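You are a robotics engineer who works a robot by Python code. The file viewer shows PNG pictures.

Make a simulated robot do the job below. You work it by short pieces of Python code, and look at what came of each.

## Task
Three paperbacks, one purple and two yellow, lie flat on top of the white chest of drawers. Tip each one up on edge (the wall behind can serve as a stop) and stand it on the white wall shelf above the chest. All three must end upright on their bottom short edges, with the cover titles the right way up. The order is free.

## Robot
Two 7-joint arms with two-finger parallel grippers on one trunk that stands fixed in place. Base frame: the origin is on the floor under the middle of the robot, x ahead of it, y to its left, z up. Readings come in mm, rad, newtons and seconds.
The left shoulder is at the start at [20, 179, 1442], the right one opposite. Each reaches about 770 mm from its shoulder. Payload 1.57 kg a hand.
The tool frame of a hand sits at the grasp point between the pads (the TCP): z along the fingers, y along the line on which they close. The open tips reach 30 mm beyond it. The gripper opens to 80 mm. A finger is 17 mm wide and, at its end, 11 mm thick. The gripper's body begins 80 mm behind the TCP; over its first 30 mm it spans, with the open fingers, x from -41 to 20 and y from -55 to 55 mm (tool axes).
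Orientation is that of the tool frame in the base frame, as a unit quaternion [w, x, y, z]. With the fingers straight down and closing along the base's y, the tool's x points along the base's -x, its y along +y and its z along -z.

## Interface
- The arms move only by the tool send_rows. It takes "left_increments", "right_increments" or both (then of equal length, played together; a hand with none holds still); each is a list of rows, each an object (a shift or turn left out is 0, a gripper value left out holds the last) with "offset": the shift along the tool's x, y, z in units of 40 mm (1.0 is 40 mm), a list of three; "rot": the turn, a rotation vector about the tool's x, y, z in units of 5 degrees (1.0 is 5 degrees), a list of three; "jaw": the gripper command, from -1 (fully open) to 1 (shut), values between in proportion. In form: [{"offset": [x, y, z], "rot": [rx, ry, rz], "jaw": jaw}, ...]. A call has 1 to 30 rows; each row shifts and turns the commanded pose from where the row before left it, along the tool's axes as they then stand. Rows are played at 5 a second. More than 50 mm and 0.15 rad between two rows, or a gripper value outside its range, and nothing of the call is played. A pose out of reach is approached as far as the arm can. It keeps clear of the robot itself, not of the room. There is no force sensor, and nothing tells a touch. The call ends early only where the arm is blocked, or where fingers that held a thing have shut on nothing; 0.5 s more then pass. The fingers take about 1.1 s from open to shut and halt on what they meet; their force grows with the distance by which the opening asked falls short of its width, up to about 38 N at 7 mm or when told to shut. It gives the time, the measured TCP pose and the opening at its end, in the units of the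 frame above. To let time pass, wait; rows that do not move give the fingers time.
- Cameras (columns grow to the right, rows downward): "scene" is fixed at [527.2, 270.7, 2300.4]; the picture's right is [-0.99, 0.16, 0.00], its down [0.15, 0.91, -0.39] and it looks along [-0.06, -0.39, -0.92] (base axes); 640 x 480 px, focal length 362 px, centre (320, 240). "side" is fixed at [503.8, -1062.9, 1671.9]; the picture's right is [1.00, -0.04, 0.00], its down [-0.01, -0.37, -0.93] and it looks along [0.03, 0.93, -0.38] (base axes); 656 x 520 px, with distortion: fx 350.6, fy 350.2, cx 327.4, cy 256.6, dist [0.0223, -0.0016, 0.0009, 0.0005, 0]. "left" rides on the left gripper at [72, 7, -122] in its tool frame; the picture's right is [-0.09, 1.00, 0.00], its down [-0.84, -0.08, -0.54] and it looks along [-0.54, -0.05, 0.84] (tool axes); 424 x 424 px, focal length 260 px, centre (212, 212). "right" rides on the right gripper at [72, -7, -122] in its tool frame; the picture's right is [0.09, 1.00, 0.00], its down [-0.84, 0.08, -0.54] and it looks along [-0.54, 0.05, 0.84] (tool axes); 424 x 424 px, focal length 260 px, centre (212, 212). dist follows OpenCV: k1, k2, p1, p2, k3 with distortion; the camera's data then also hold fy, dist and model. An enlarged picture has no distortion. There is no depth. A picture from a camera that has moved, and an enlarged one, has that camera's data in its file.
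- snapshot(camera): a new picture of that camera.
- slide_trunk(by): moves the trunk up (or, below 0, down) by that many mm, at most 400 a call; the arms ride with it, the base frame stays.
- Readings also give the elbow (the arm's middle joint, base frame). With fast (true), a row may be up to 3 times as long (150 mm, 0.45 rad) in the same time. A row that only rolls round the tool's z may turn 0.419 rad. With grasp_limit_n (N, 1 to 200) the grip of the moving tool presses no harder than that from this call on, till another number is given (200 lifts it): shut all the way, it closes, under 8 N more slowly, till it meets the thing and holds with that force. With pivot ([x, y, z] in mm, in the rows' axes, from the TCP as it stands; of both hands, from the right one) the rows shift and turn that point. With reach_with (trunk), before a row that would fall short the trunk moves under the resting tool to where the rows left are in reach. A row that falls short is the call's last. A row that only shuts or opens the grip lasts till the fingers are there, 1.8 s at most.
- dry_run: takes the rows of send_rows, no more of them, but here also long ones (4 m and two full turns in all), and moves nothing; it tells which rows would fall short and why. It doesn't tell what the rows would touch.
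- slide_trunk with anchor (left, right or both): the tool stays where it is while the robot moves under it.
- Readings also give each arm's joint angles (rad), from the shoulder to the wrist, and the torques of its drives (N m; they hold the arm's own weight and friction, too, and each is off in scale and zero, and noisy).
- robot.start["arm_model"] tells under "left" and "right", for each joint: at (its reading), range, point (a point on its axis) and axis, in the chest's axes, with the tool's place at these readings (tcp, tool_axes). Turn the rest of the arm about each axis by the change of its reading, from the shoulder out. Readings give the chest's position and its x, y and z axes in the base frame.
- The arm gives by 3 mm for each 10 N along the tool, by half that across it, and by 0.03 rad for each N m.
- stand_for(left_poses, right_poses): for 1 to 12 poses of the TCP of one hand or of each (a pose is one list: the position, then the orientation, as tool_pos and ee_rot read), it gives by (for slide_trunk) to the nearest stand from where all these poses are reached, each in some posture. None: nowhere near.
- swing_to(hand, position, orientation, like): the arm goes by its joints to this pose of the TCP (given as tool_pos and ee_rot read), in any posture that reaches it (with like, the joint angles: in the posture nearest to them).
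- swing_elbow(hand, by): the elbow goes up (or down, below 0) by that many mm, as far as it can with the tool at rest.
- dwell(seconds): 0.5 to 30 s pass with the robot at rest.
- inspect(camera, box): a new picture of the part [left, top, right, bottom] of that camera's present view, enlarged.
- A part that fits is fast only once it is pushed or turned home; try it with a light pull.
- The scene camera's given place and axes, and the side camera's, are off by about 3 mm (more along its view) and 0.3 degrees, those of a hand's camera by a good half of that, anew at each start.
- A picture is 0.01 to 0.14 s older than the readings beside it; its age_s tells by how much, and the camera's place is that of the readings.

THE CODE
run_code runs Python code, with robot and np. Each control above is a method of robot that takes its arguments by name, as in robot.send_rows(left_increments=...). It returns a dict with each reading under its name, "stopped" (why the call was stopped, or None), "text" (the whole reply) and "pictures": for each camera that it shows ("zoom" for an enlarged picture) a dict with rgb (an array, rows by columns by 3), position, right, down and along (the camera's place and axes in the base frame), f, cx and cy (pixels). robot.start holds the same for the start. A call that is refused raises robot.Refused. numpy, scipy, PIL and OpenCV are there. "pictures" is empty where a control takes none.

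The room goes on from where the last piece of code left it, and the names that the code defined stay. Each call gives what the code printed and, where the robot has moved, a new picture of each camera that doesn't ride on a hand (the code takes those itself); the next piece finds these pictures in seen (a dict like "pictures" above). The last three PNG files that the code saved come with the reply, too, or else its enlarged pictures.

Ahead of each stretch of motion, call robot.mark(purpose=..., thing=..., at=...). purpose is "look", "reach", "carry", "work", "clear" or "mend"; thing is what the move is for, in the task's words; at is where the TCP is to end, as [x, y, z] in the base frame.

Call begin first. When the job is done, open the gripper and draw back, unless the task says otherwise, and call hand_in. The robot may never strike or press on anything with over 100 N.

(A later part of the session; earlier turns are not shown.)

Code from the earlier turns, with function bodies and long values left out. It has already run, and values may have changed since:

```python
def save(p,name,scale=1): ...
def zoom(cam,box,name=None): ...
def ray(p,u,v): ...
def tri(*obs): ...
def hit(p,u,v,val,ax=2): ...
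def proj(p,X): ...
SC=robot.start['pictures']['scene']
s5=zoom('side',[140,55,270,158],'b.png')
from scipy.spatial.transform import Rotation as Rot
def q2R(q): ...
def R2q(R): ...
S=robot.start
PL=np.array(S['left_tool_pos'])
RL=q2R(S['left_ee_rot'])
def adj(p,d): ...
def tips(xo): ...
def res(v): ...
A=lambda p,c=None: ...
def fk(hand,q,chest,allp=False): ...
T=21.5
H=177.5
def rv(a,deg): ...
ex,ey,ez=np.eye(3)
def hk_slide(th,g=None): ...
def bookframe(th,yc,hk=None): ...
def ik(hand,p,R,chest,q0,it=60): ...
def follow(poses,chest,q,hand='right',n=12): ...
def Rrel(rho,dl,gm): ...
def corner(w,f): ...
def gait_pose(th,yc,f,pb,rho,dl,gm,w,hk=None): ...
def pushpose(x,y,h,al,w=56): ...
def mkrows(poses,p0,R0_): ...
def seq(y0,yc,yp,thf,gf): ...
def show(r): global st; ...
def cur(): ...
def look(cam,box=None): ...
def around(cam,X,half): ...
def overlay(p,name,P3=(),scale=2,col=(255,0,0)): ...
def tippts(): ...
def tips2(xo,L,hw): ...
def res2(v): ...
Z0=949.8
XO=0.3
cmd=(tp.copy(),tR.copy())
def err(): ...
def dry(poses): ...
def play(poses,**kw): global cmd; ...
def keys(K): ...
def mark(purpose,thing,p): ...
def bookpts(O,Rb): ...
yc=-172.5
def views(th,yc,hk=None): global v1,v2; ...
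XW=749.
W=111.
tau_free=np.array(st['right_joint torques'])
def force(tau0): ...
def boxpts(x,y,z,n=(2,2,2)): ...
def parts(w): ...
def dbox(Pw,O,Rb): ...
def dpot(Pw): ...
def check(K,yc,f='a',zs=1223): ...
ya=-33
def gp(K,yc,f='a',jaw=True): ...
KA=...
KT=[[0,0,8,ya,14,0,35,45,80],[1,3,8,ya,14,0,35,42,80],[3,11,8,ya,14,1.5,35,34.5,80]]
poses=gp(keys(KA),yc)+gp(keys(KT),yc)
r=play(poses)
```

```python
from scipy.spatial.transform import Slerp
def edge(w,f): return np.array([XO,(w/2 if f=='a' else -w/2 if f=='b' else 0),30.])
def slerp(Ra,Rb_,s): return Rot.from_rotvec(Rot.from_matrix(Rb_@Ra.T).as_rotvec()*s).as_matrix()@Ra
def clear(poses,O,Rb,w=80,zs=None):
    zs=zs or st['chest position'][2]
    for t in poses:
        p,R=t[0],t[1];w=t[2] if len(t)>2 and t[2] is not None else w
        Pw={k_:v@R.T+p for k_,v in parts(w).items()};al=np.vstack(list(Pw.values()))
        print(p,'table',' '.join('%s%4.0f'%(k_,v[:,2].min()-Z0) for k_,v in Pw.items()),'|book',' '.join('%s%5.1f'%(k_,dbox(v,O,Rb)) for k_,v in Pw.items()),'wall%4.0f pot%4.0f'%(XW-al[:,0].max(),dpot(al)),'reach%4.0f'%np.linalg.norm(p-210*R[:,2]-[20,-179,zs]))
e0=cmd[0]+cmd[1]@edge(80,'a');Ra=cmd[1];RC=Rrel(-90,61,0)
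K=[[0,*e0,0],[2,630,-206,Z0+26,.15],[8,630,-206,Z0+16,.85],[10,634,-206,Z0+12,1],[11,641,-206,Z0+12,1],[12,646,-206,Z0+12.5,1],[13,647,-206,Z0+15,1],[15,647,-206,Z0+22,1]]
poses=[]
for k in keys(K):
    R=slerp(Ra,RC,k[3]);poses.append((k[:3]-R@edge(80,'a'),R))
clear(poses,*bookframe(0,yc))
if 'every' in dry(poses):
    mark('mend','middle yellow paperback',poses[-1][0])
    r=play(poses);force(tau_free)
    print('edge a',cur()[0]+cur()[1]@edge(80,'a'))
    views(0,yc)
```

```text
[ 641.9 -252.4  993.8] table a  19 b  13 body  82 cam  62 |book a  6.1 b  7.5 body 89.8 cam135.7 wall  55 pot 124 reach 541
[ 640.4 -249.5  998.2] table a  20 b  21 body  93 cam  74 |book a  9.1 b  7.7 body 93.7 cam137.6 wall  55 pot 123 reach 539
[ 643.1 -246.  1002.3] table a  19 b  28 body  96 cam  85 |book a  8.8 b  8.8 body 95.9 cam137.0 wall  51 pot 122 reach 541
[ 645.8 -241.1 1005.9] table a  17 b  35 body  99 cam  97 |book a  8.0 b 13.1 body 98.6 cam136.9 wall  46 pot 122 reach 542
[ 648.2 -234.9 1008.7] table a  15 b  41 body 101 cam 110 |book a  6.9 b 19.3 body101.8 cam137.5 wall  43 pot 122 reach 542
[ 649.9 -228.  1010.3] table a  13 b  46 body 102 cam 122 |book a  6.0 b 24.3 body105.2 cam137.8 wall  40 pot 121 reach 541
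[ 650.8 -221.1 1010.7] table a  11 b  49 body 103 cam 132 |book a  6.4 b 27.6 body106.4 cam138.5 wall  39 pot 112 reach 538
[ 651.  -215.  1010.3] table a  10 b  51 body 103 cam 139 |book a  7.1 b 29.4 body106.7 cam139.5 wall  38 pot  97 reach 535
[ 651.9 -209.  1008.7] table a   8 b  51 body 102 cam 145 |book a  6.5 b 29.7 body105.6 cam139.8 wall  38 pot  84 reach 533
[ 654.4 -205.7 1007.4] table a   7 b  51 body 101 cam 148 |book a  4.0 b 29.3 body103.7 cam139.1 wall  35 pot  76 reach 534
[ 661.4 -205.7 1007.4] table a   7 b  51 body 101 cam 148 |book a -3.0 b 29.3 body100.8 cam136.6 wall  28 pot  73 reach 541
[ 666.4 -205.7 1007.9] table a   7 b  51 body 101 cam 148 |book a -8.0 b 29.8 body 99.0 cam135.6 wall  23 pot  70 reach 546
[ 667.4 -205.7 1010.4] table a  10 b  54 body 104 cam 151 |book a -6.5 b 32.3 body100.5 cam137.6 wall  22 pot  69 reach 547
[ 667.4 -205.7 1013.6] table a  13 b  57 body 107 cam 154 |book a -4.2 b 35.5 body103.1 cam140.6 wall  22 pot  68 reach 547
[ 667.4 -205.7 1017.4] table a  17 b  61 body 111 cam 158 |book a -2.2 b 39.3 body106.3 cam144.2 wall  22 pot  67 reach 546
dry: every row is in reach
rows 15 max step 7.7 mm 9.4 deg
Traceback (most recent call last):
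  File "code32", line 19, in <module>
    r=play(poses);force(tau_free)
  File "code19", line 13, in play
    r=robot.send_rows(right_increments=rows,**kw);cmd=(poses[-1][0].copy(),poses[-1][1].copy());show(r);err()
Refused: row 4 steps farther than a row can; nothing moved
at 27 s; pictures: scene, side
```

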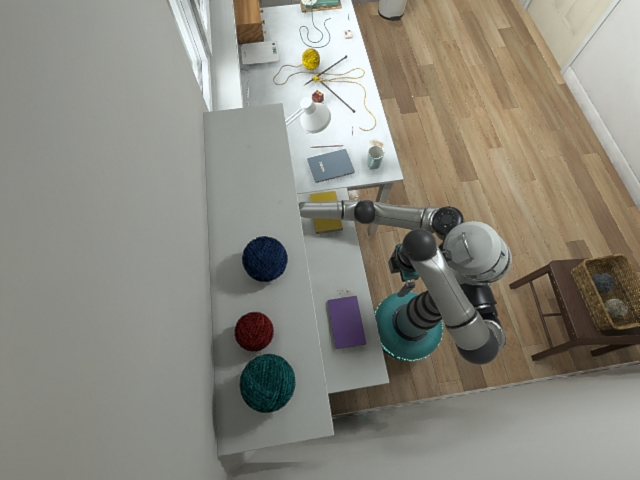

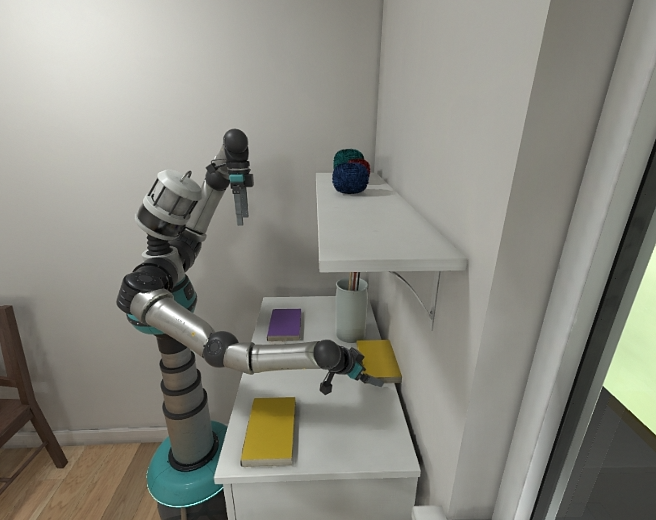

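```python
K=[[0,*e0,0],[2,630,-206,Z0+26,.17],[9,630,-206,Z0+14,.9],[11,635,-206,Z0+9,1],[12,642,-206,Z0+9,1],[13,647,-206,Z0+10,1],[14,648,-206,Z0+13,1],[16,648,-206,Z0+20,1]]
poses=[]
for k in keys(K):
    R=slerp(Ra,RC,k[3]);poses.append((k[:3]-R@edge(80,'a'),R))
mark('mend','middle yellow paperback',poses[-1][0])
r=play(poses);force(tau_free)
print('edge a',cur()[0]+cur()[1]@edge(80,'a'))
views(0,yc)
```

```text
rows 16 max step 7.9 mm 8.6 deg
t 30.3 stopped None pos [659.2, -205.6, 1012.2] rot [-0.164, 0.688, -0.687, 0.166] w 79.8
 q [1.37, 0.328, -1.004, 0.682, 0.934, -1.271, -1.304] tau [26.06, 0.37, 5.13, 4.17, -0.97, 4.71, -0.12] elbow [300.5, -249.5, 1168.0] chest [-2.3, -0.0, 1213.0]
 meas-cmd (base) [-9.2  0.1 -3.2] (tool) [-0.1  9.6 -1.7] rot deg (base) [-0.18, 2.01, 0.04]
{"right joints allow a turn about the tool's z of": [4.538, -1.745]}
force on book [16.8  0.8  4.4] dtau [9.94, -1.09, 0.38, 0.29, -0.75, 4.05, -0.06] fit [6.74, -0.82, 2.1, 1.93, -0.85, 3.98, 0.14]
edge a [ 637.2 -206.1  967.3]
at 30 s; pictures: scene, side, a.png, b.png
```

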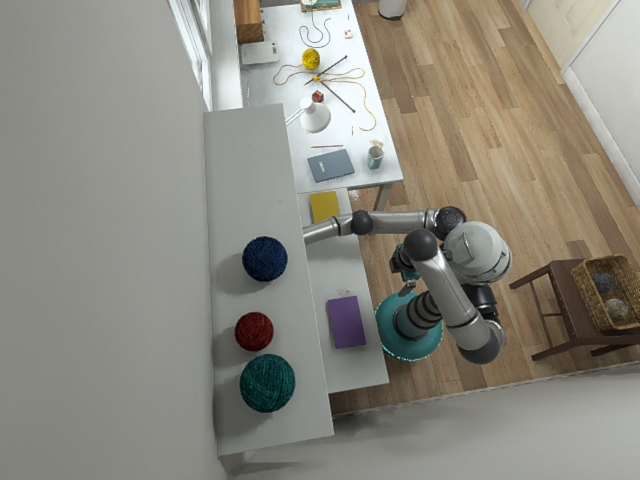

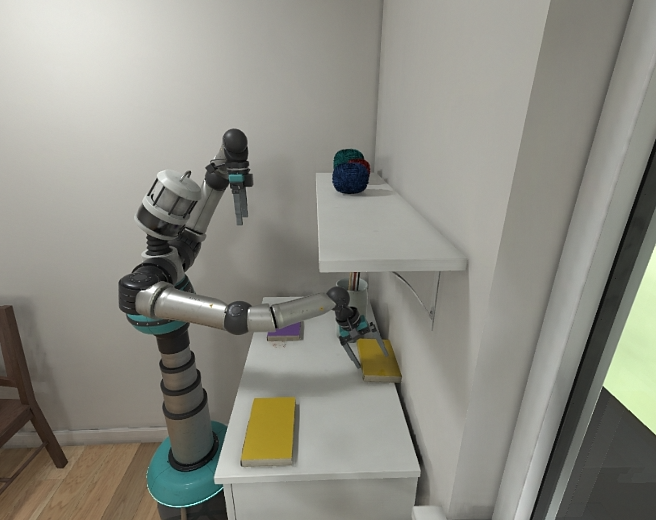

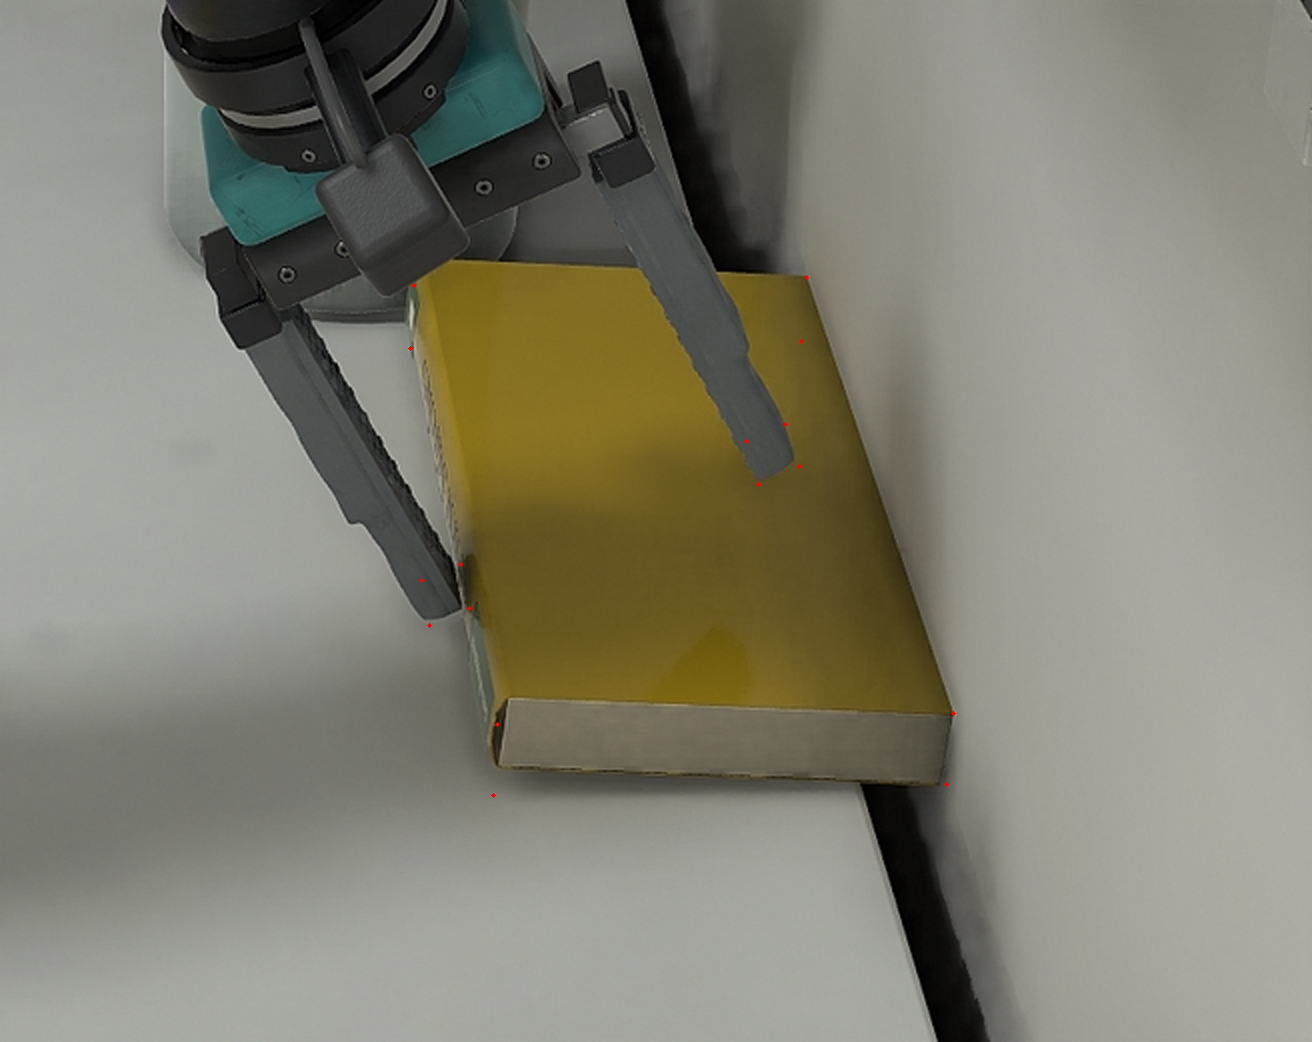

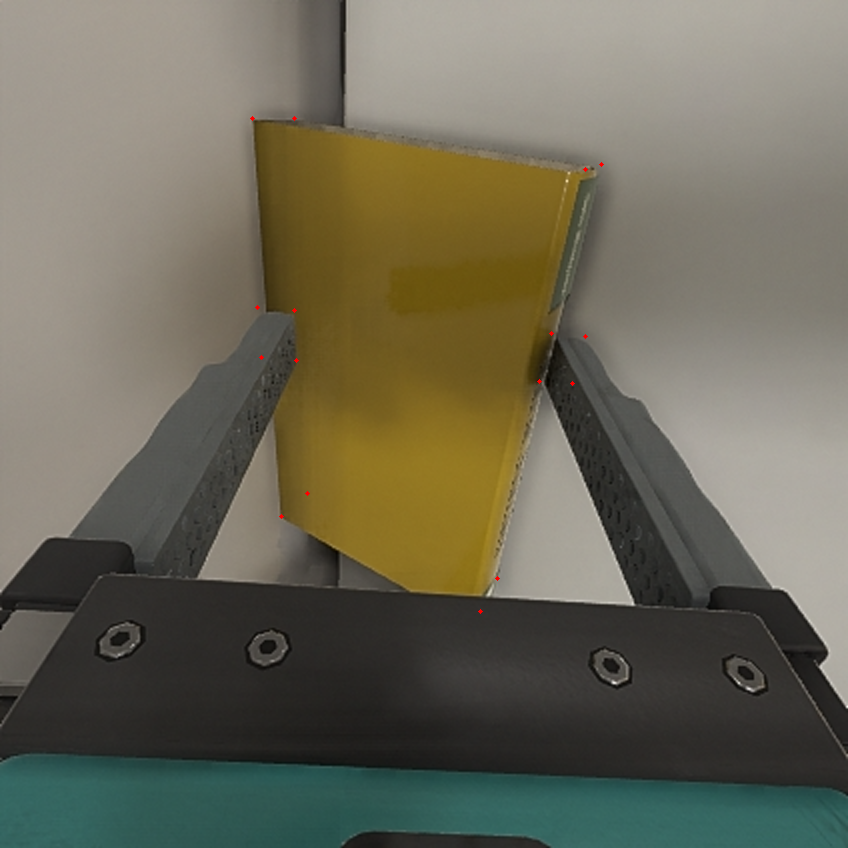

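```python
def epose(th,yc,pb,rho,dl,gm,w,f='a',xt=0,hk=None):
    O,Rb=bookframe(th,yc,hk);R=Rb@Rrel(rho,dl,gm)
    return O+Rb@np.array(pb,float)-R@(edge(w,f)+[xt,0,0]),R,w
def ep(K,yc,f='a',xt=0): return [epose(k[0],yc,k[1:4],k[4],k[5],k[6],k[7],f,xt) for k in K]
O,Rb=bookframe(5,yc);pb=Rb.T@(cmd[0]+cmd[1]@edge(80,'a')-O);print(pb)
K=[[0,5,*pb,-90,56,0,80],[1,7,10,pb[1],12.5,-90,54,0,80],[4,20,9.5,pb[1],12,-90,40,0,80],[5,23,9.5,pb[1],12,-90,36.5,0,80]]
poses=ep(keys(K),yc)
if 'every' in dry(poses):
    mark('work','middle yellow paperback',poses[-1][0])
    r=play(poses);force(tau_free)
    print('edge a',cur()[0]+cur()[1]@edge(80,'a'))
    views(23,yc)
```

```text
[ 10.4 -33.5  12.9]
dry: every row is in reach
rows 5 max step 7.3 mm 0.5 deg
t 31.8 stopped None pos [669.1, -205.1, 1043.3] rot [-0.184, 0.682, -0.682, 0.188] w 79.7
 q [1.407, 0.337, -0.991, 0.709, 0.918, -1.267, -1.292] tau [18.97, 0.05, 3.82, 2.92, -0.19, 0.66, -0.04] elbow [302.4, -251.1, 1181.9] chest [0.3, -0.1, 1212.2]
 meas-cmd (base) [-2.   0.6  1.8] (tool) [-0.6  0.8 -2.5] rot deg (base) [-0.31, -0.01, -0.09]
{"right joints allow a turn about the tool's z of": [4.538, -1.745]}
force on book [-0.5  0.2  0.9] dtau [2.85, -1.41, -0.93, -0.96, 0.03, 0.0, 0.02] fit [0.5, -0.11, 0.17, 0.21, 0.04, 0.02, 0.0]
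edge a [ 649.9 -205.6  997.1]
at 32 s; pictures: scene, side, a.png, b.png
```

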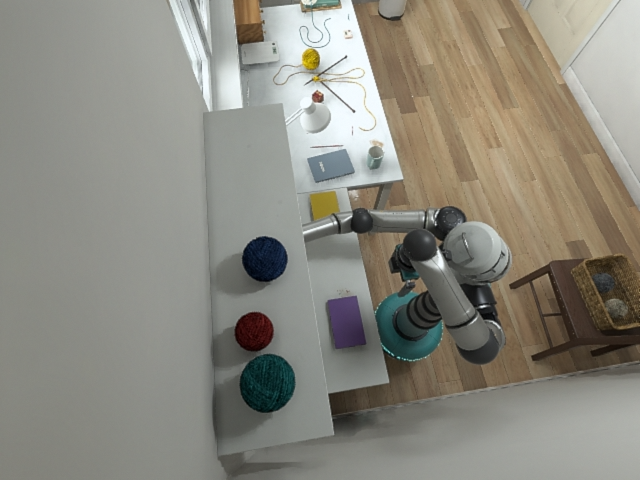

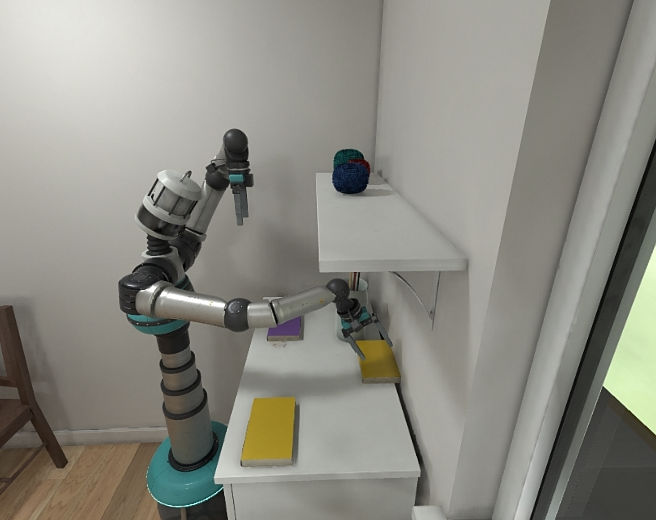

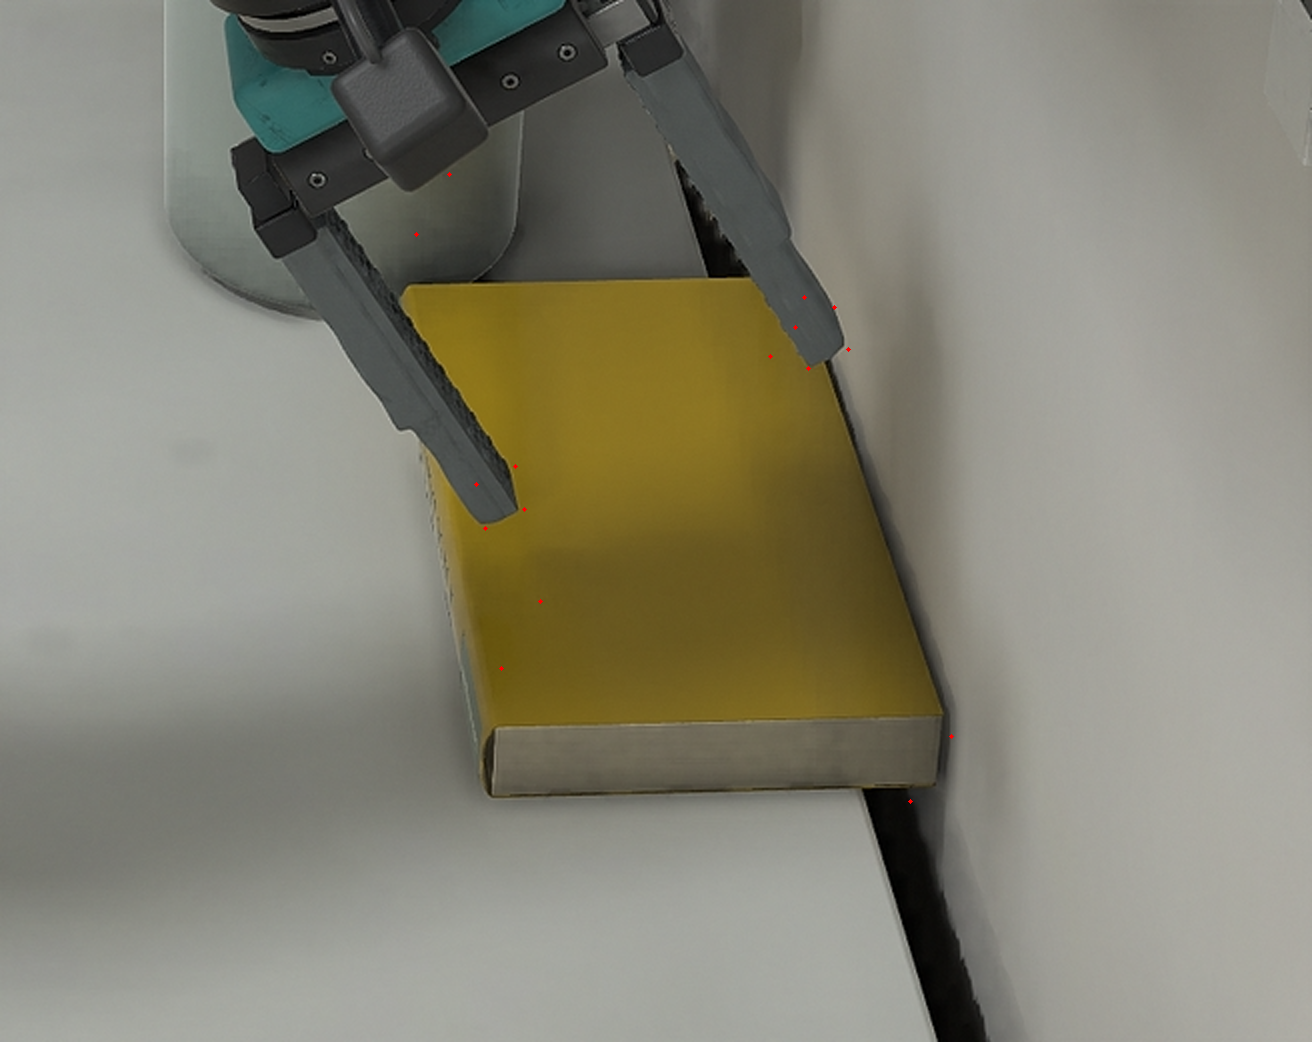

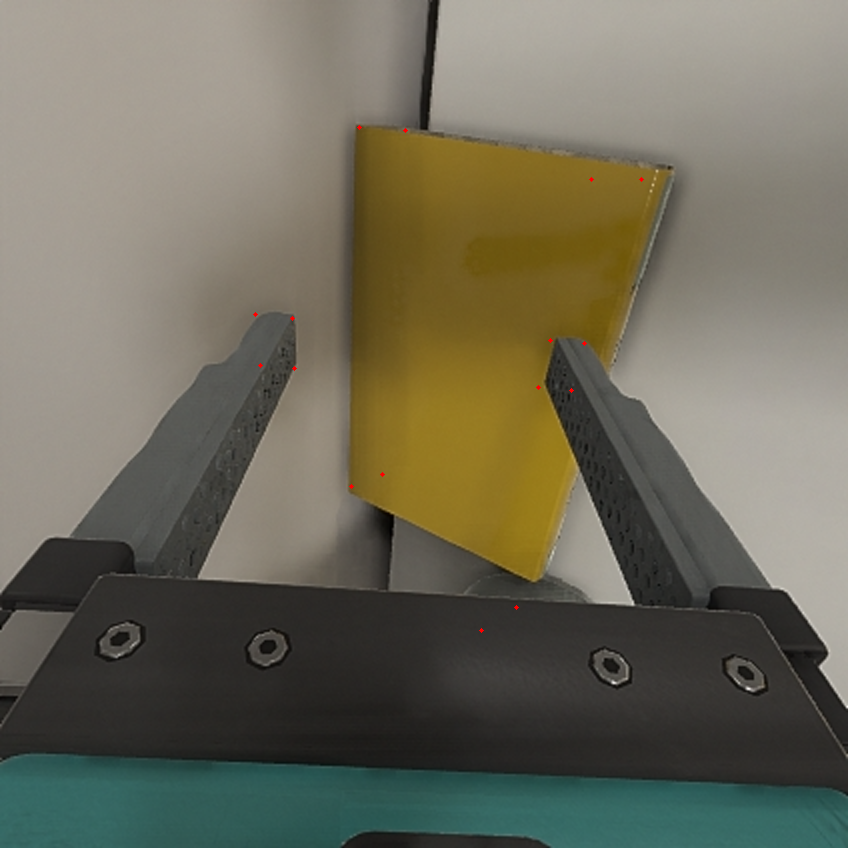

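```python
print({k:st[k] for k in st if k.startswith('left')})
cmdL=(np.array(st['left_tool_pos'],float),q2R(st['left_ee_rot']))
def Rleft(al,yaw): return rv(ez,yaw)@Rrel(90,-al,0)   # camera toward +y, finger b is the lower one
def lpose(x,y,h,al,yaw,w=80):
    R=Rleft(al,yaw);return np.array([x,y,Z0+h])-R@edge(w,'b'),R
print(Rleft(15,-10).round(2).tolist())
ch=np.array(st['chest position'])
pL,RLf=lpose(622,-122,14,15,-12)
print('turn',np.degrees(Rot.from_matrix(RLf@cmdL[1].T).magnitude()))
KL=[[0,*cmdL[0],0],[2,285,14,1378,.06],[9,400,-20,1210,.5],[15,530,-88,1060,.88],[18,588,-112,1016,.99],[19,*pL,1]]
posesL=[(k[:3],slerp(cmdL[1],RLf,k[3])) for k in keys(KL)]
q=follow([(str(i),p) for i,p in enumerate(posesL)],ch,st['left_joint angles'],hand='left',n=3)
print(robot.dry_run(left_increments=mkrows(posesL,*cmdL))['text'])
Rup=np.array([[0,0,1],[0,-1,0],[1,0,0]],float).T
g=epose(50,yc,[48,-33,0],-90,0,0,22)
test=[g,(np.array([560,-260,1170.]),slerp(g[1],Rup,.2)),(np.array([420,-300,1300.]),slerp(g[1],Rup,.55)),(np.array([385,-280,1450.]),slerp(g[1],Rup,.85)),(np.array([395,-230,1610.]),Rup),(np.array([580,-190,1585.]),Rup)]
dry(test)
q=follow([(str(i),p[:2]) for i,p in enumerate(test)],ch,st['right_joint angles'],n=20)
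```

```text
{'left_tool_pos': [276.8, 17.7, 1390.5], 'left_ee_rot': [0.001, 0.0, 1.0, -0.001], 'left_width': 80.0, 'left_joint angles': [2.641, 0.241, -1.716, 1.213, -0.593, 2.011, -2.014], 'left_joint torques': [7.45, 2.36, 2.58, -3.29, 0.02, -0.06, -0.04], 'left_elbow': [162.8, 222.2, 1466.3]}
[[0.17, 0.25, 0.95], [0.98, -0.04, -0.17], [-0.0, 0.97, -0.26]]
turn 120.08427913391085
0        [ 279.8   16.2 1385.9] [2.64, 0.24, -1.71, 1.24, -0.63, 2.0, -2.05] err 0.000 elbow [ 162.5  220.4 1464.5] wrist [ 273.    11.6 1595.8] d 489
1        [ 285.   14. 1378.] [2.64, 0.23, -1.71, 1.28, -0.67, 1.97, -2.09] err 0.000 elbow [ 163.4  219.3 1464.2] wrist [ 269.8    3.4 1587.2] d 483
2        [ 293.4   11.1 1365.1] [2.63, 0.23, -1.71, 1.34, -0.73, 1.93, -2.14] err 0.000 elbow [ 165.6  218.7 1463. ] wrist [ 266.6   -6.7 1572.6] d 474
3        [ 306.2    7.5 1345.6] [2.61, 0.23, -1.71, 1.43, -0.82, 1.87, -2.19] err 0.000 elbow [ 170.1  218.8 1460.3] wrist [ 264.4  -18.1 1549.8] d 461
4        [ 322.3    3.2 1321.1] [2.59, 0.23, -1.72, 1.53, -0.92, 1.79, -2.24] err 0.000 elbow [ 176.5  218.5 1456.4] wrist [ 262.9  -29.6 1519.9] d 444
5        [ 340.7   -1.7 1293.6] [2.56, 0.22, -1.74, 1.63, -1.03, 1.7, -2.28] err 0.000 elbow [ 184.5  216.7 1451.4] wrist [ 262.3  -39.9 1484.6] d 425
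6        [ 360.5   -7.3 1264.7] [2.52, 0.21, -1.78, 1.73, -1.17, 1.6, -2.31] err 0.000 elbow [ 193.7  212.8 1445.4] wrist [ 262.8  -48.5 1445.9] d 406
7        [ 380.6  -13.4 1236.2] [2.49, 0.19, -1.83, 1.81, -1.31, 1.51, -2.32] err 0.000 elbow [ 203.5  206.4 1438.7] wrist [ 264.4  -54.9 1406.2] d 390
8        [ 400.  -20. 1210.] [2.45, 0.16, -1.89, 1.88, -1.46, 1.43, -2.32] err 0.000 elbow [ 213.3  197.8 1431.3] wrist [ 267.5  -59.3 1368.1] d 377
9        [ 419.8  -28.5 1184.4] [2.41, 0.11, -1.95, 1.92, -1.62, 1.36, -2.31] err 0.000 elbow [ 223.8  185.8 1422.3] wrist [ 272.2  -63.4 1329.6] d 369
10       [ 441.3  -39.6 1157.3] [2.36, 0.06, -2.03, 1.93, -1.8, 1.3, -2.28] err 0.000 elbow [ 235.8  169.9 1409.9] wrist [ 279.6  -67.5 1288.3] d 366
11       [ 463.8  -52.3 1130.1] [2.29, -0.01, -2.12, 1.91, -1.99, 1.25, -2.26] err 0.000 elbow [ 248.4  152.1 1393.4] wrist [ 289.9  -70.8 1246.4] d 369
12       [ 486.6  -65.2 1104. ] [2.22, -0.07, -2.21, 1.87, -2.17, 1.21, -2.24] err 0.000 elbow [ 260.5  135.  1373.3] wrist [ 303.2  -72.9 1205.9] d 379
13       [ 508.9  -77.5 1080.2] [2.14, -0.13, -2.3, 1.8, -2.33, 1.17, -2.23] err 0.000 elbow [ 271.1  120.5 1350.9] wrist [ 318.7  -73.8 1169.2] d 394
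14       [ 530.  -88. 1060.] [2.07, -0.17, -2.37, 1.71, -2.47, 1.13, -2.23] err 0.000 elbow [ 279.5  109.6 1328.8] wrist [ 335.7  -73.7 1138.3] d 411
15       [ 550.3  -96.8 1042.3] [1.99, -0.21, -2.44, 1.61, -2.59, 1.08, -2.23] err 0.000 elbow [ 286.1  101.6 1306.8] wrist [ 353.4  -72.3 1111.3] d 429
16       [ 569.9 -104.7 1026.9] [1.91, -0.23, -2.5, 1.5, -2.69, 1.03, -2.24] err 0.000 elbow [ 291.    95.3 1285. ] wrist [ 371.8  -71.  1087.9] d 449
17       [ 588. -112. 1016.] [1.85, -0.26, -2.54, 1.38, -2.75, 0.97, -2.25] err 0.000 elbow [ 293.7   89.8 1266. ] wrist [ 389.6  -72.3 1072.2] d 468
18       [ 603.7 -118.4 1010.2] [1.8, -0.28, -2.56, 1.27, -2.76, 0.91, -2.27] err 0.000 elbow [ 294.4   84.6 1251.2] wrist [ 405.3  -76.3 1064.5] d 485
every row is in reach
dry: every row is in reach
0        [ 681.2 -205.2 1023.3] [1.29, 0.43, -1.0, 0.92, 0.82, -1.1, -1.16] err 0.000 elbow [ 288.4 -278.3 1149.4] wrist [ 546.2 -205.2 1184.2] d 527
1        [ 560. -260. 1170.] [1.36, 0.9, -0.96, 1.77, 0.85, -1.48, -1.14] err 0.000 elbow [ 218.4 -393.1 1187.4] wrist [ 402.9 -236.1 1307.3] d 398
2        [ 420. -300. 1300.] [1.55, 1.32, -0.81, 2.31, 0.99, -1.57, -1.51] err 0.000 elbow [ 112.9 -456.3 1230. ] wrist [ 228.8 -262.1 1378.1] d 279
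3        [ 385. -280. 1450.] [1.88, 1.16, -0.72, 2.16, 1.05, -1.63, -2.11] err 0.000 elbow [ 141.4 -438.6 1273. ] wrist [ 177.2 -261.1 1473.6] d 316
4        [ 395. -230. 1610.] [2.26, 0.73, -0.82, 1.59, 0.96, -1.64, -2.56] err 0.000 elbow [ 186.1 -359.2 1372.6] wrist [ 185.  -229.9 1610. ] d 434
5        [ 580. -190. 1585.] [2.1, 0.45, -0.95, 1.07, 0.75, -1.17, -2.65] err 0.000 elbow [ 246.8 -285.3 1364.1] wrist [ 370.  -189.9 1585. ] d 511
at 32 s; pictures: scene, side
```

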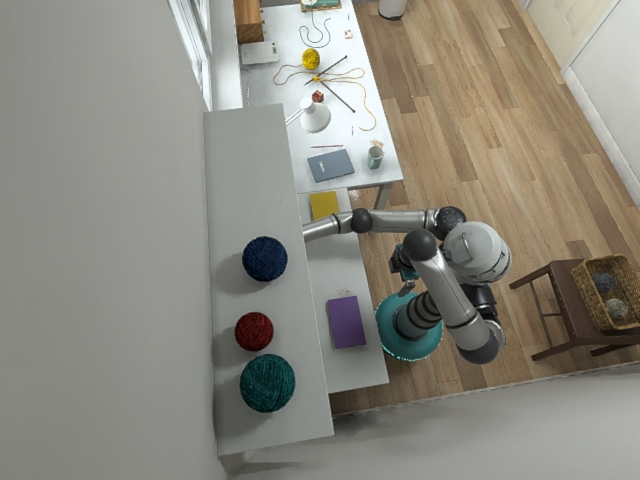

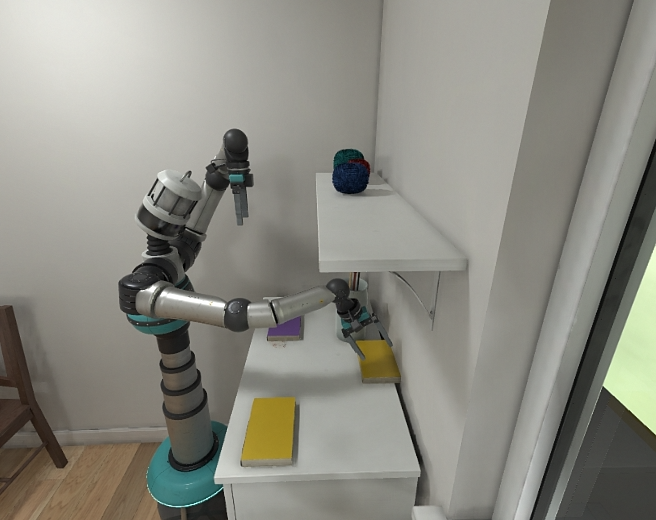

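```python
def curL(): return np.array(st['left_tool_pos'],float),q2R(st['left_ee_rot'])
def both(pr,pl):
    kw={}
    if pr: kw['right_increments']=mkrows(pr,*cmd)
    if pl: kw['left_increments']=mkrows(pl,*cmdL)
    return kw
def dry2(pr,pl):
    kw=both(pr,pl)
    for k,rows in kw.items(): print(k,len(rows),'max step',max(np.linalg.norm(r['offset'])*40 for r in rows).round(1),max(np.linalg.norm(r['rot'])*5 for r in rows).round(2))
    t=robot.dry_run(**kw)['text'];print('dry:',t);return 'every row' in t
def play2(pr,pl,**k2):
    global cmd,cmdL
    r=robot.send_rows(**both(pr,pl),**k2)
    if pr: cmd=(pr[-1][0].copy(),pr[-1][1].copy())
    if pl: cmdL=(pl[-1][0].copy(),pl[-1][1].copy())
    show(r);err()
    if pl: print(' L',r['left_tool_pos'],'err',curL()[0]-cmdL[0],np.degrees(Rot.from_matrix(curL()[1]@cmdL[1].T).as_rotvec()),'w',r['left_width'],'q',r['left_joint angles'],'tau',r['left_joint torques'],'elbow',r['left_elbow'])
    extra=[k for k in r if k not in S and 'allow a turn' not in k]
    if extra: print({k:r[k] for k in extra})
    return r
def cpose(x,y,h,al,w,yaw=0):
    R=rv(ez,yaw)@Rrel(-90,al,0);return np.array([x,y,Z0+h])-R@edge(w,'a'),R,w
from scipy.spatial import cKDTree
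def handgap(a,b,wa=46,wb=80):
    A_=np.vstack(list(parts(wa).values()))@a[1].T+a[0];B_=(np.vstack(list(parts(wb).values()))*[1,-1,1])@b[1].T+b[0]
    return cKDTree(A_).query(B_)[0].min()
print('side wall y',hit(A(SC),400,399,0))
e0=cmd[0]+cmd[1]@edge(80,'a')
K=[[0,e0[0],e0[1],e0[2]-Z0,59.5,80],[10,e0[0],e0[1],e0[2]-Z0,59.5,80],[13,636,-205,36,62,60],[16,628,-204,20,65,46],[19,631,-204,12,66,46]]
posesR=[cpose(*k) for k in keys(K)]
pL,RLf=lpose(620,-120,14,15,-12)
KL=[[0,*cmdL[0],0],[2,287,14,1376,.09],[9,405,-15,1210,.56],[15,530,-85,1060,.91],[18,590,-112,1015,.99],[19,*pL,1]]
posesL=[(k[:3],slerp(cmdL[1],RLf,k[3])) for k in keys(KL)]
O,Rb=bookframe(0,yc);O=O-[2.5,0,0]
clear(posesR[10:],O,Rb);print();clear(posesL[12:],O,Rb)
print('hand gap',min(handgap(a,b) for a,b in zip(posesR,posesL)))
if dry2(posesR,posesL):
    mark('reach','middle yellow paperback',posesL[-1][0])
    r=play2(posesR,posesL)
    tau_free=np.array(st['right_joint torques'])
    views(0,yc)
```

```text
side wall y [ 65.6 363.7   0. ]
[ 666.4 -205.5 1038.8] table a  38 b  82 body 131 cam 178 |book a 17.0 b 60.6 body123.1 cam163.3 wall  25 pot  66 reach 542
[ 656.7 -205.1 1032.7] table a  35 b  73 body 126 cam 173 |book a 13.8 b 51.6 body123.6 cam160.8 wall  39 pot  70 reach 535
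[ 648.4 -204.7 1026.4] table a  31 b  64 body 121 cam 168 |book a 12.7 b 42.7 body123.0 cam158.1 wall  50 pot  72 reach 530
[ 642.8 -204.3 1019.6] table a  26 b  55 body 116 cam 162 |book a  9.9 b 33.8 body119.8 cam154.3 wall  59 pot  73 reach 528
[ 638.  -203.9 1012.2] table a  20 b  46 body 110 cam 156 |book a  7.1 b 24.4 body116.0 cam149.8 wall  66 pot  75 reach 527
[ 636.2 -203.7 1006.7] table a  15 b  39 body 106 cam 152 |book a  7.5 b 17.9 body112.4 cam145.9 wall  69 pot  75 reach 528
[ 636.6 -203.7 1003.3] table a  12 b  36 body 103 cam 149 |book a  7.4 b 14.2 body109.4 cam142.8 wall  69 pot  75 reach 530
[ 637.7 -203.7 1000.5] table a   9 b  33 body 101 cam 146 |book a  6.5 b 11.2 body106.6 cam139.9 wall  68 pot  74 reach 533
[ 639.8 -203.7  998.6] table a   8 b  31 body  99 cam 145 |book a  4.5 b  9.2 body103.9 cam137.3 wall  66 pot  74 reach 535

[ 487.8  -60.7 1104.3] table a 175 b  95 body 137 cam 162 |book a188.7 b161.3 body271.2 cam318.2 wall 212 pot  38 reach 304
[ 509.2  -73.7 1080.4] table a 154 b  71 body 108 cam 135 |book a158.2 b128.9 body239.4 cam282.3 wall 192 pot  26 reach 322
[ 530.  -85. 1060.] table a 136 b  51 body  84 cam 113 |book a131.2 b 99.2 body209.1 cam249.9 wall 172 pot  21 reach 344
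[ 551.5  -95.2 1041.7] table a 120 b  34 body  63 cam  93 |book a107.1 b 71.1 body179.9 cam218.9 wall 152 pot  23 reach 368
[ 572.7 -104.7 1025.6] table a 105 b  18 body  45 cam  76 |book a 86.5 b 45.1 body152.0 cam189.8 wall 132 pot  31 reach 392
[ 590. -112. 1015.] table a  96 b   8 body  33 cam  65 |book a 74.3 b 26.1 body130.5 cam167.5 wall 115 pot  36 reach 412
[ 601.7 -116.4 1010.2] table a  91 b   3 body  28 cam  60 |book a 69.8 b 13.7 body117.0 cam153.6 wall 104 pot  38 reach 424
hand gap 22.499401874770896
right_increments 19 max step 11.5 1.13
left_increments 19 max step 36.8 8.68
dry: every row is in reach
Traceback (most recent call last):
  File "code36", line 40, in <module>
    r=play2(posesR,posesL)
  File "code36", line 14, in play2
    r=robot.send_rows(**both(pr,pl),**k2)
Refused: row 7 steps farther than a row can; nothing moved
at 32 s; pictures: scene, side
```

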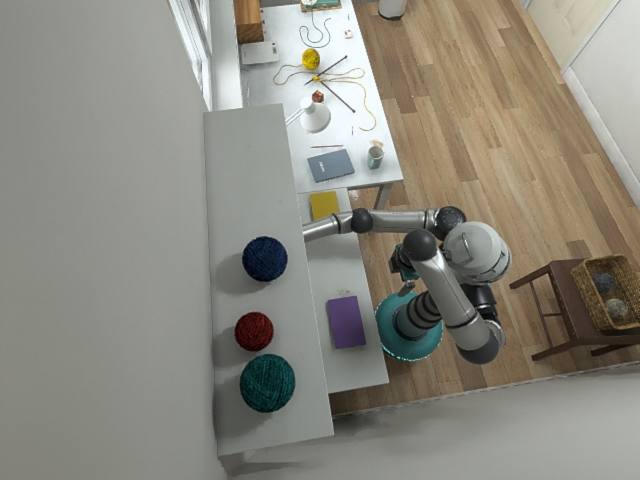

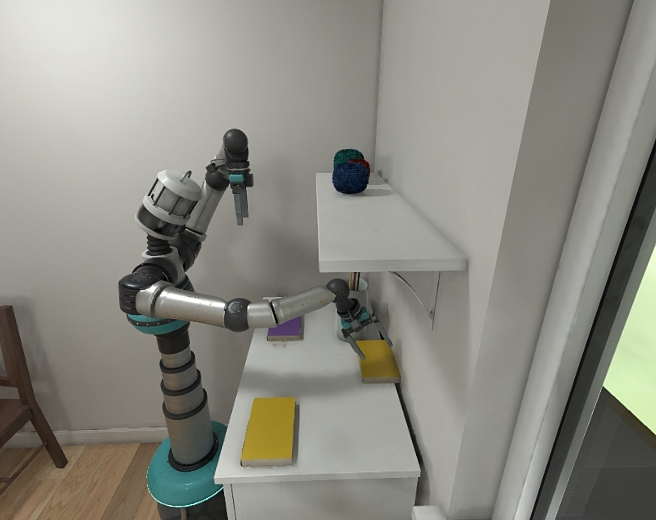

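```python
K=[[0,e0[0],e0[1],e0[2]-Z0,59.5,80],[12,e0[0],e0[1],e0[2]-Z0,59.5,80],[15,636,-206,36,62,60],[18,628,-206,20,65,46],[21,631,-206,12,66,46]]
posesR=[cpose(*k) for k in keys(K)]
KL=[[0,*cmdL[0],0],[2,285,13,1377,.08],[10,395,-25,1205,.56],[16,505,-95,1058,.9],[20,590,-114,1014,.995],[21,*pL,1]]
posesL=[(k[:3],slerp(cmdL[1],RLf,k[3])) for k in keys(KL)]
print('pot',min(dpot((np.vstack(list(parts(80).values()))*[1,-1,1])@R.T+p) for p,R in posesL),'hand gap',min(handgap(a,b) for a,b in zip(posesR,posesL)))
if dry2(posesR,posesL):
    mark('reach','middle yellow paperback',posesL[-1][0])
    r=play2(posesR,posesL)
    tau_free=np.array(st['right_joint torques'])
    views(0,yc)
    vl=robot.snapshot(camera='left')['pictures']['left'];save(vl,'c.png',2)
```

```text
pot 35.620582969203596 hand gap 24.235278596353975
right_increments 21 max step 11.5 1.13
left_increments 21 max step 35.9 7.74
dry: every row is in reach
t 36.4 stopped None pos [637.6, -206.0, 998.4] rot [0.147, -0.69, 0.693, -0.148] w 45.4
 q [1.332, 0.408, -1.047, 0.848, 0.976, -1.335, -1.218] tau [19.07, 0.01, 4.14, 2.34, -0.17, 0.49, -0.05] elbow [294.5, -270.8, 1158.3] chest [0.5, 0.0, 1211.7]
 meas-cmd (base) [-2.2 -0.3 -0.2] (tool) [ 0.3  2.1 -0.8] rot deg (base) [-0.03, -0.08, -0.25]
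 L [602.0, -115.4, 1009.1] err [ 0.3  1.  -1.1] [ 0.1  0.  -0.2] w 80.0 q [1.726, -0.176, -2.407, 1.283, -2.847, 0.96, -2.41] tau [13.8, 1.62, 3.41, -2.87, -0.6, 0.87, -0.05] elbow [302.2, 105.9, 1235.5]
at 36 s; pictures: scene, side, a.png, b.png, c.png
```

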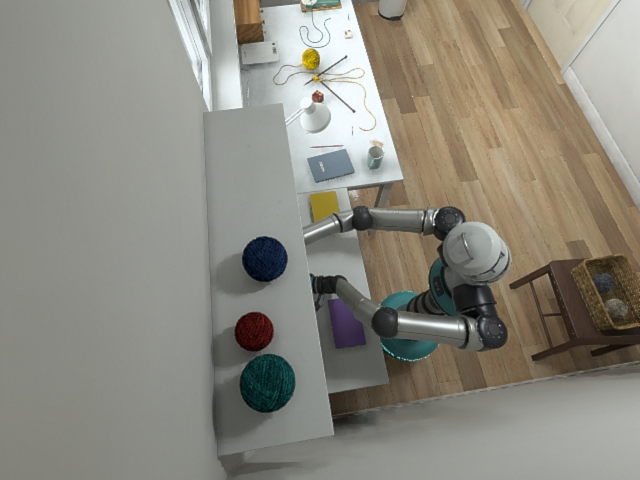

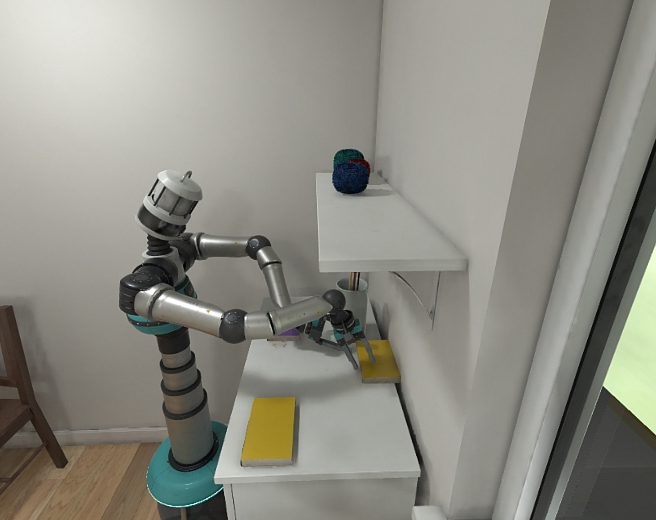

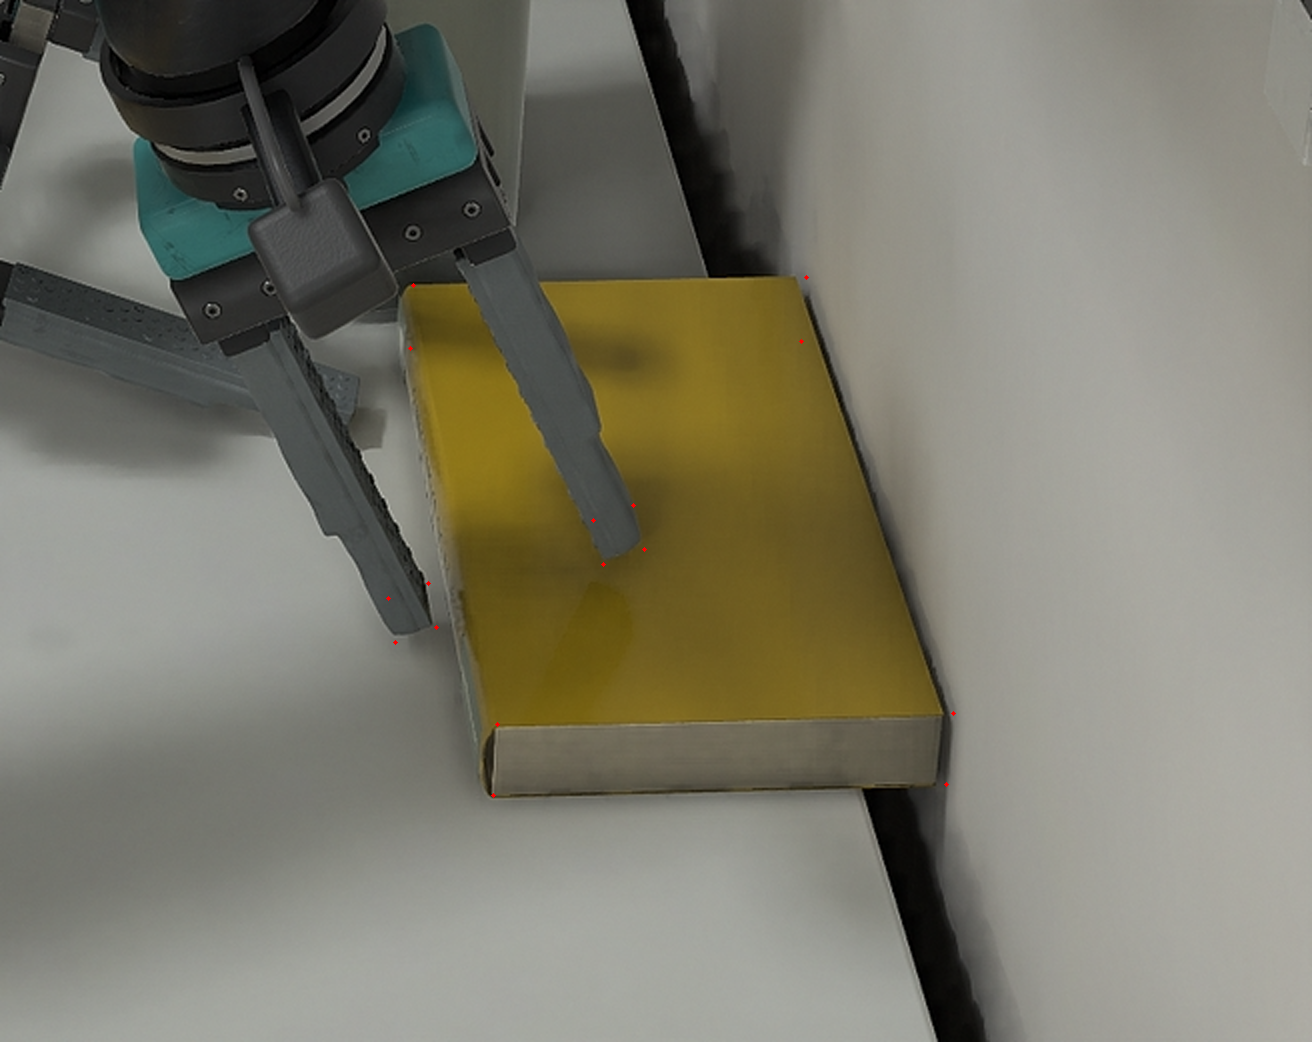

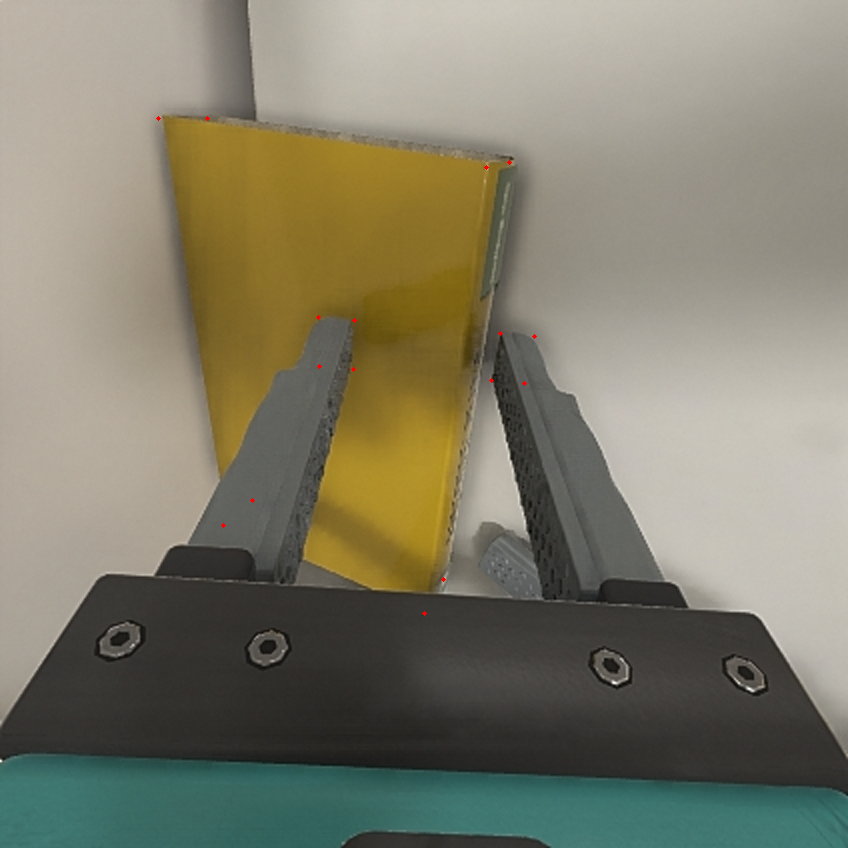

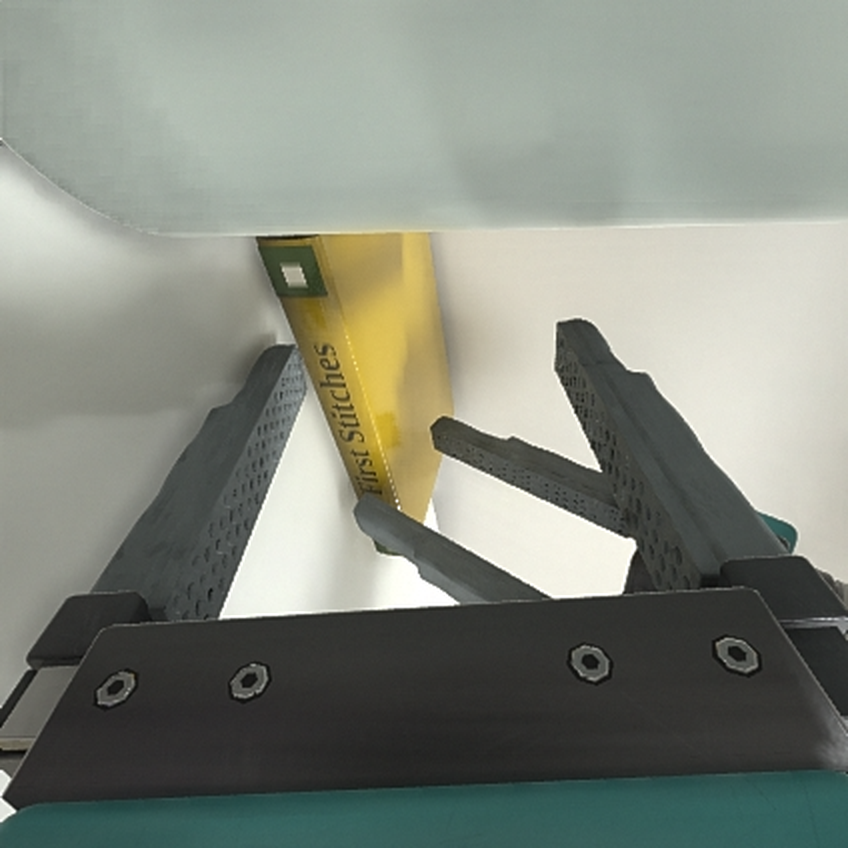

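```python
K=[[0,631,-206,12,66,46],[1,638,-206,12,66,46],[2,646,-206,12.5,66,46],[3,648,-206,16,66,46],[5,648.5,-206,30,66,46],[6,649,-206,35,66,46]]
posesR=[cpose(*k) for k in keys(K)]
KL=[[0,620,-120,14,15,-12],[6,628,-121.5,13.5,15,-12]]
posesL=[lpose(*k) for k in keys(KL)]
if dry2(posesR,posesL):
    mark('work','middle yellow paperback',posesR[-1][0])
    r=play2(posesR,posesL);force(tau_free)
    print('edge a',cur()[0]+cur()[1]@edge(st['right_width'],'a'))
    views(10.5,yc,T)
    vl=robot.snapshot(camera='left')['pictures']['left'];save(vl,'c.png',2)
```

```text
right_increments 6 max step 8.0 0.0
left_increments 6 max step 1.4 0.0
dry: every row is in reach
t 38.6 stopped None pos [648.6, -205.2, 1020.6] rot [0.136, -0.692, 0.695, -0.137] w 47.4
 q [1.431, 0.293, -1.035, 0.59, 0.995, -1.346, -1.342] tau [24.1, -0.35, 4.02, 3.57, -0.85, 4.95, -0.07] elbow [303.0, -239.8, 1186.4] chest [-1.3, -0.3, 1212.8]
 meas-cmd (base) [-9.2  0.5 -1. ] (tool) [-0.5  8.8 -2.9] rot deg (base) [-0.03, 1.73, -0.25]
 L [610.1, -118.1, 1007.8] err [ 0.4 -0.2 -1.9] [ 0.1 -0.  -0.1] w 80.0 q [1.686, -0.164, -2.368, 1.218, -2.866, 0.929, -2.463] tau [13.32, 0.01, 3.28, -3.05, -0.54, 0.67, -0.12] elbow [303.2, 112.1, 1223.0]
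force on book [20.6  1.  -1.2] dtau [5.03, -0.36, -0.12, 1.23, -0.68, 4.46, -0.02] fit [3.75, -1.06, 1.18, 1.3, -0.77, 4.39, 0.15]
edge a [ 638.  -205.5  983.9]
at 39 s; pictures: scene, side, a.png, b.png, c.png
```

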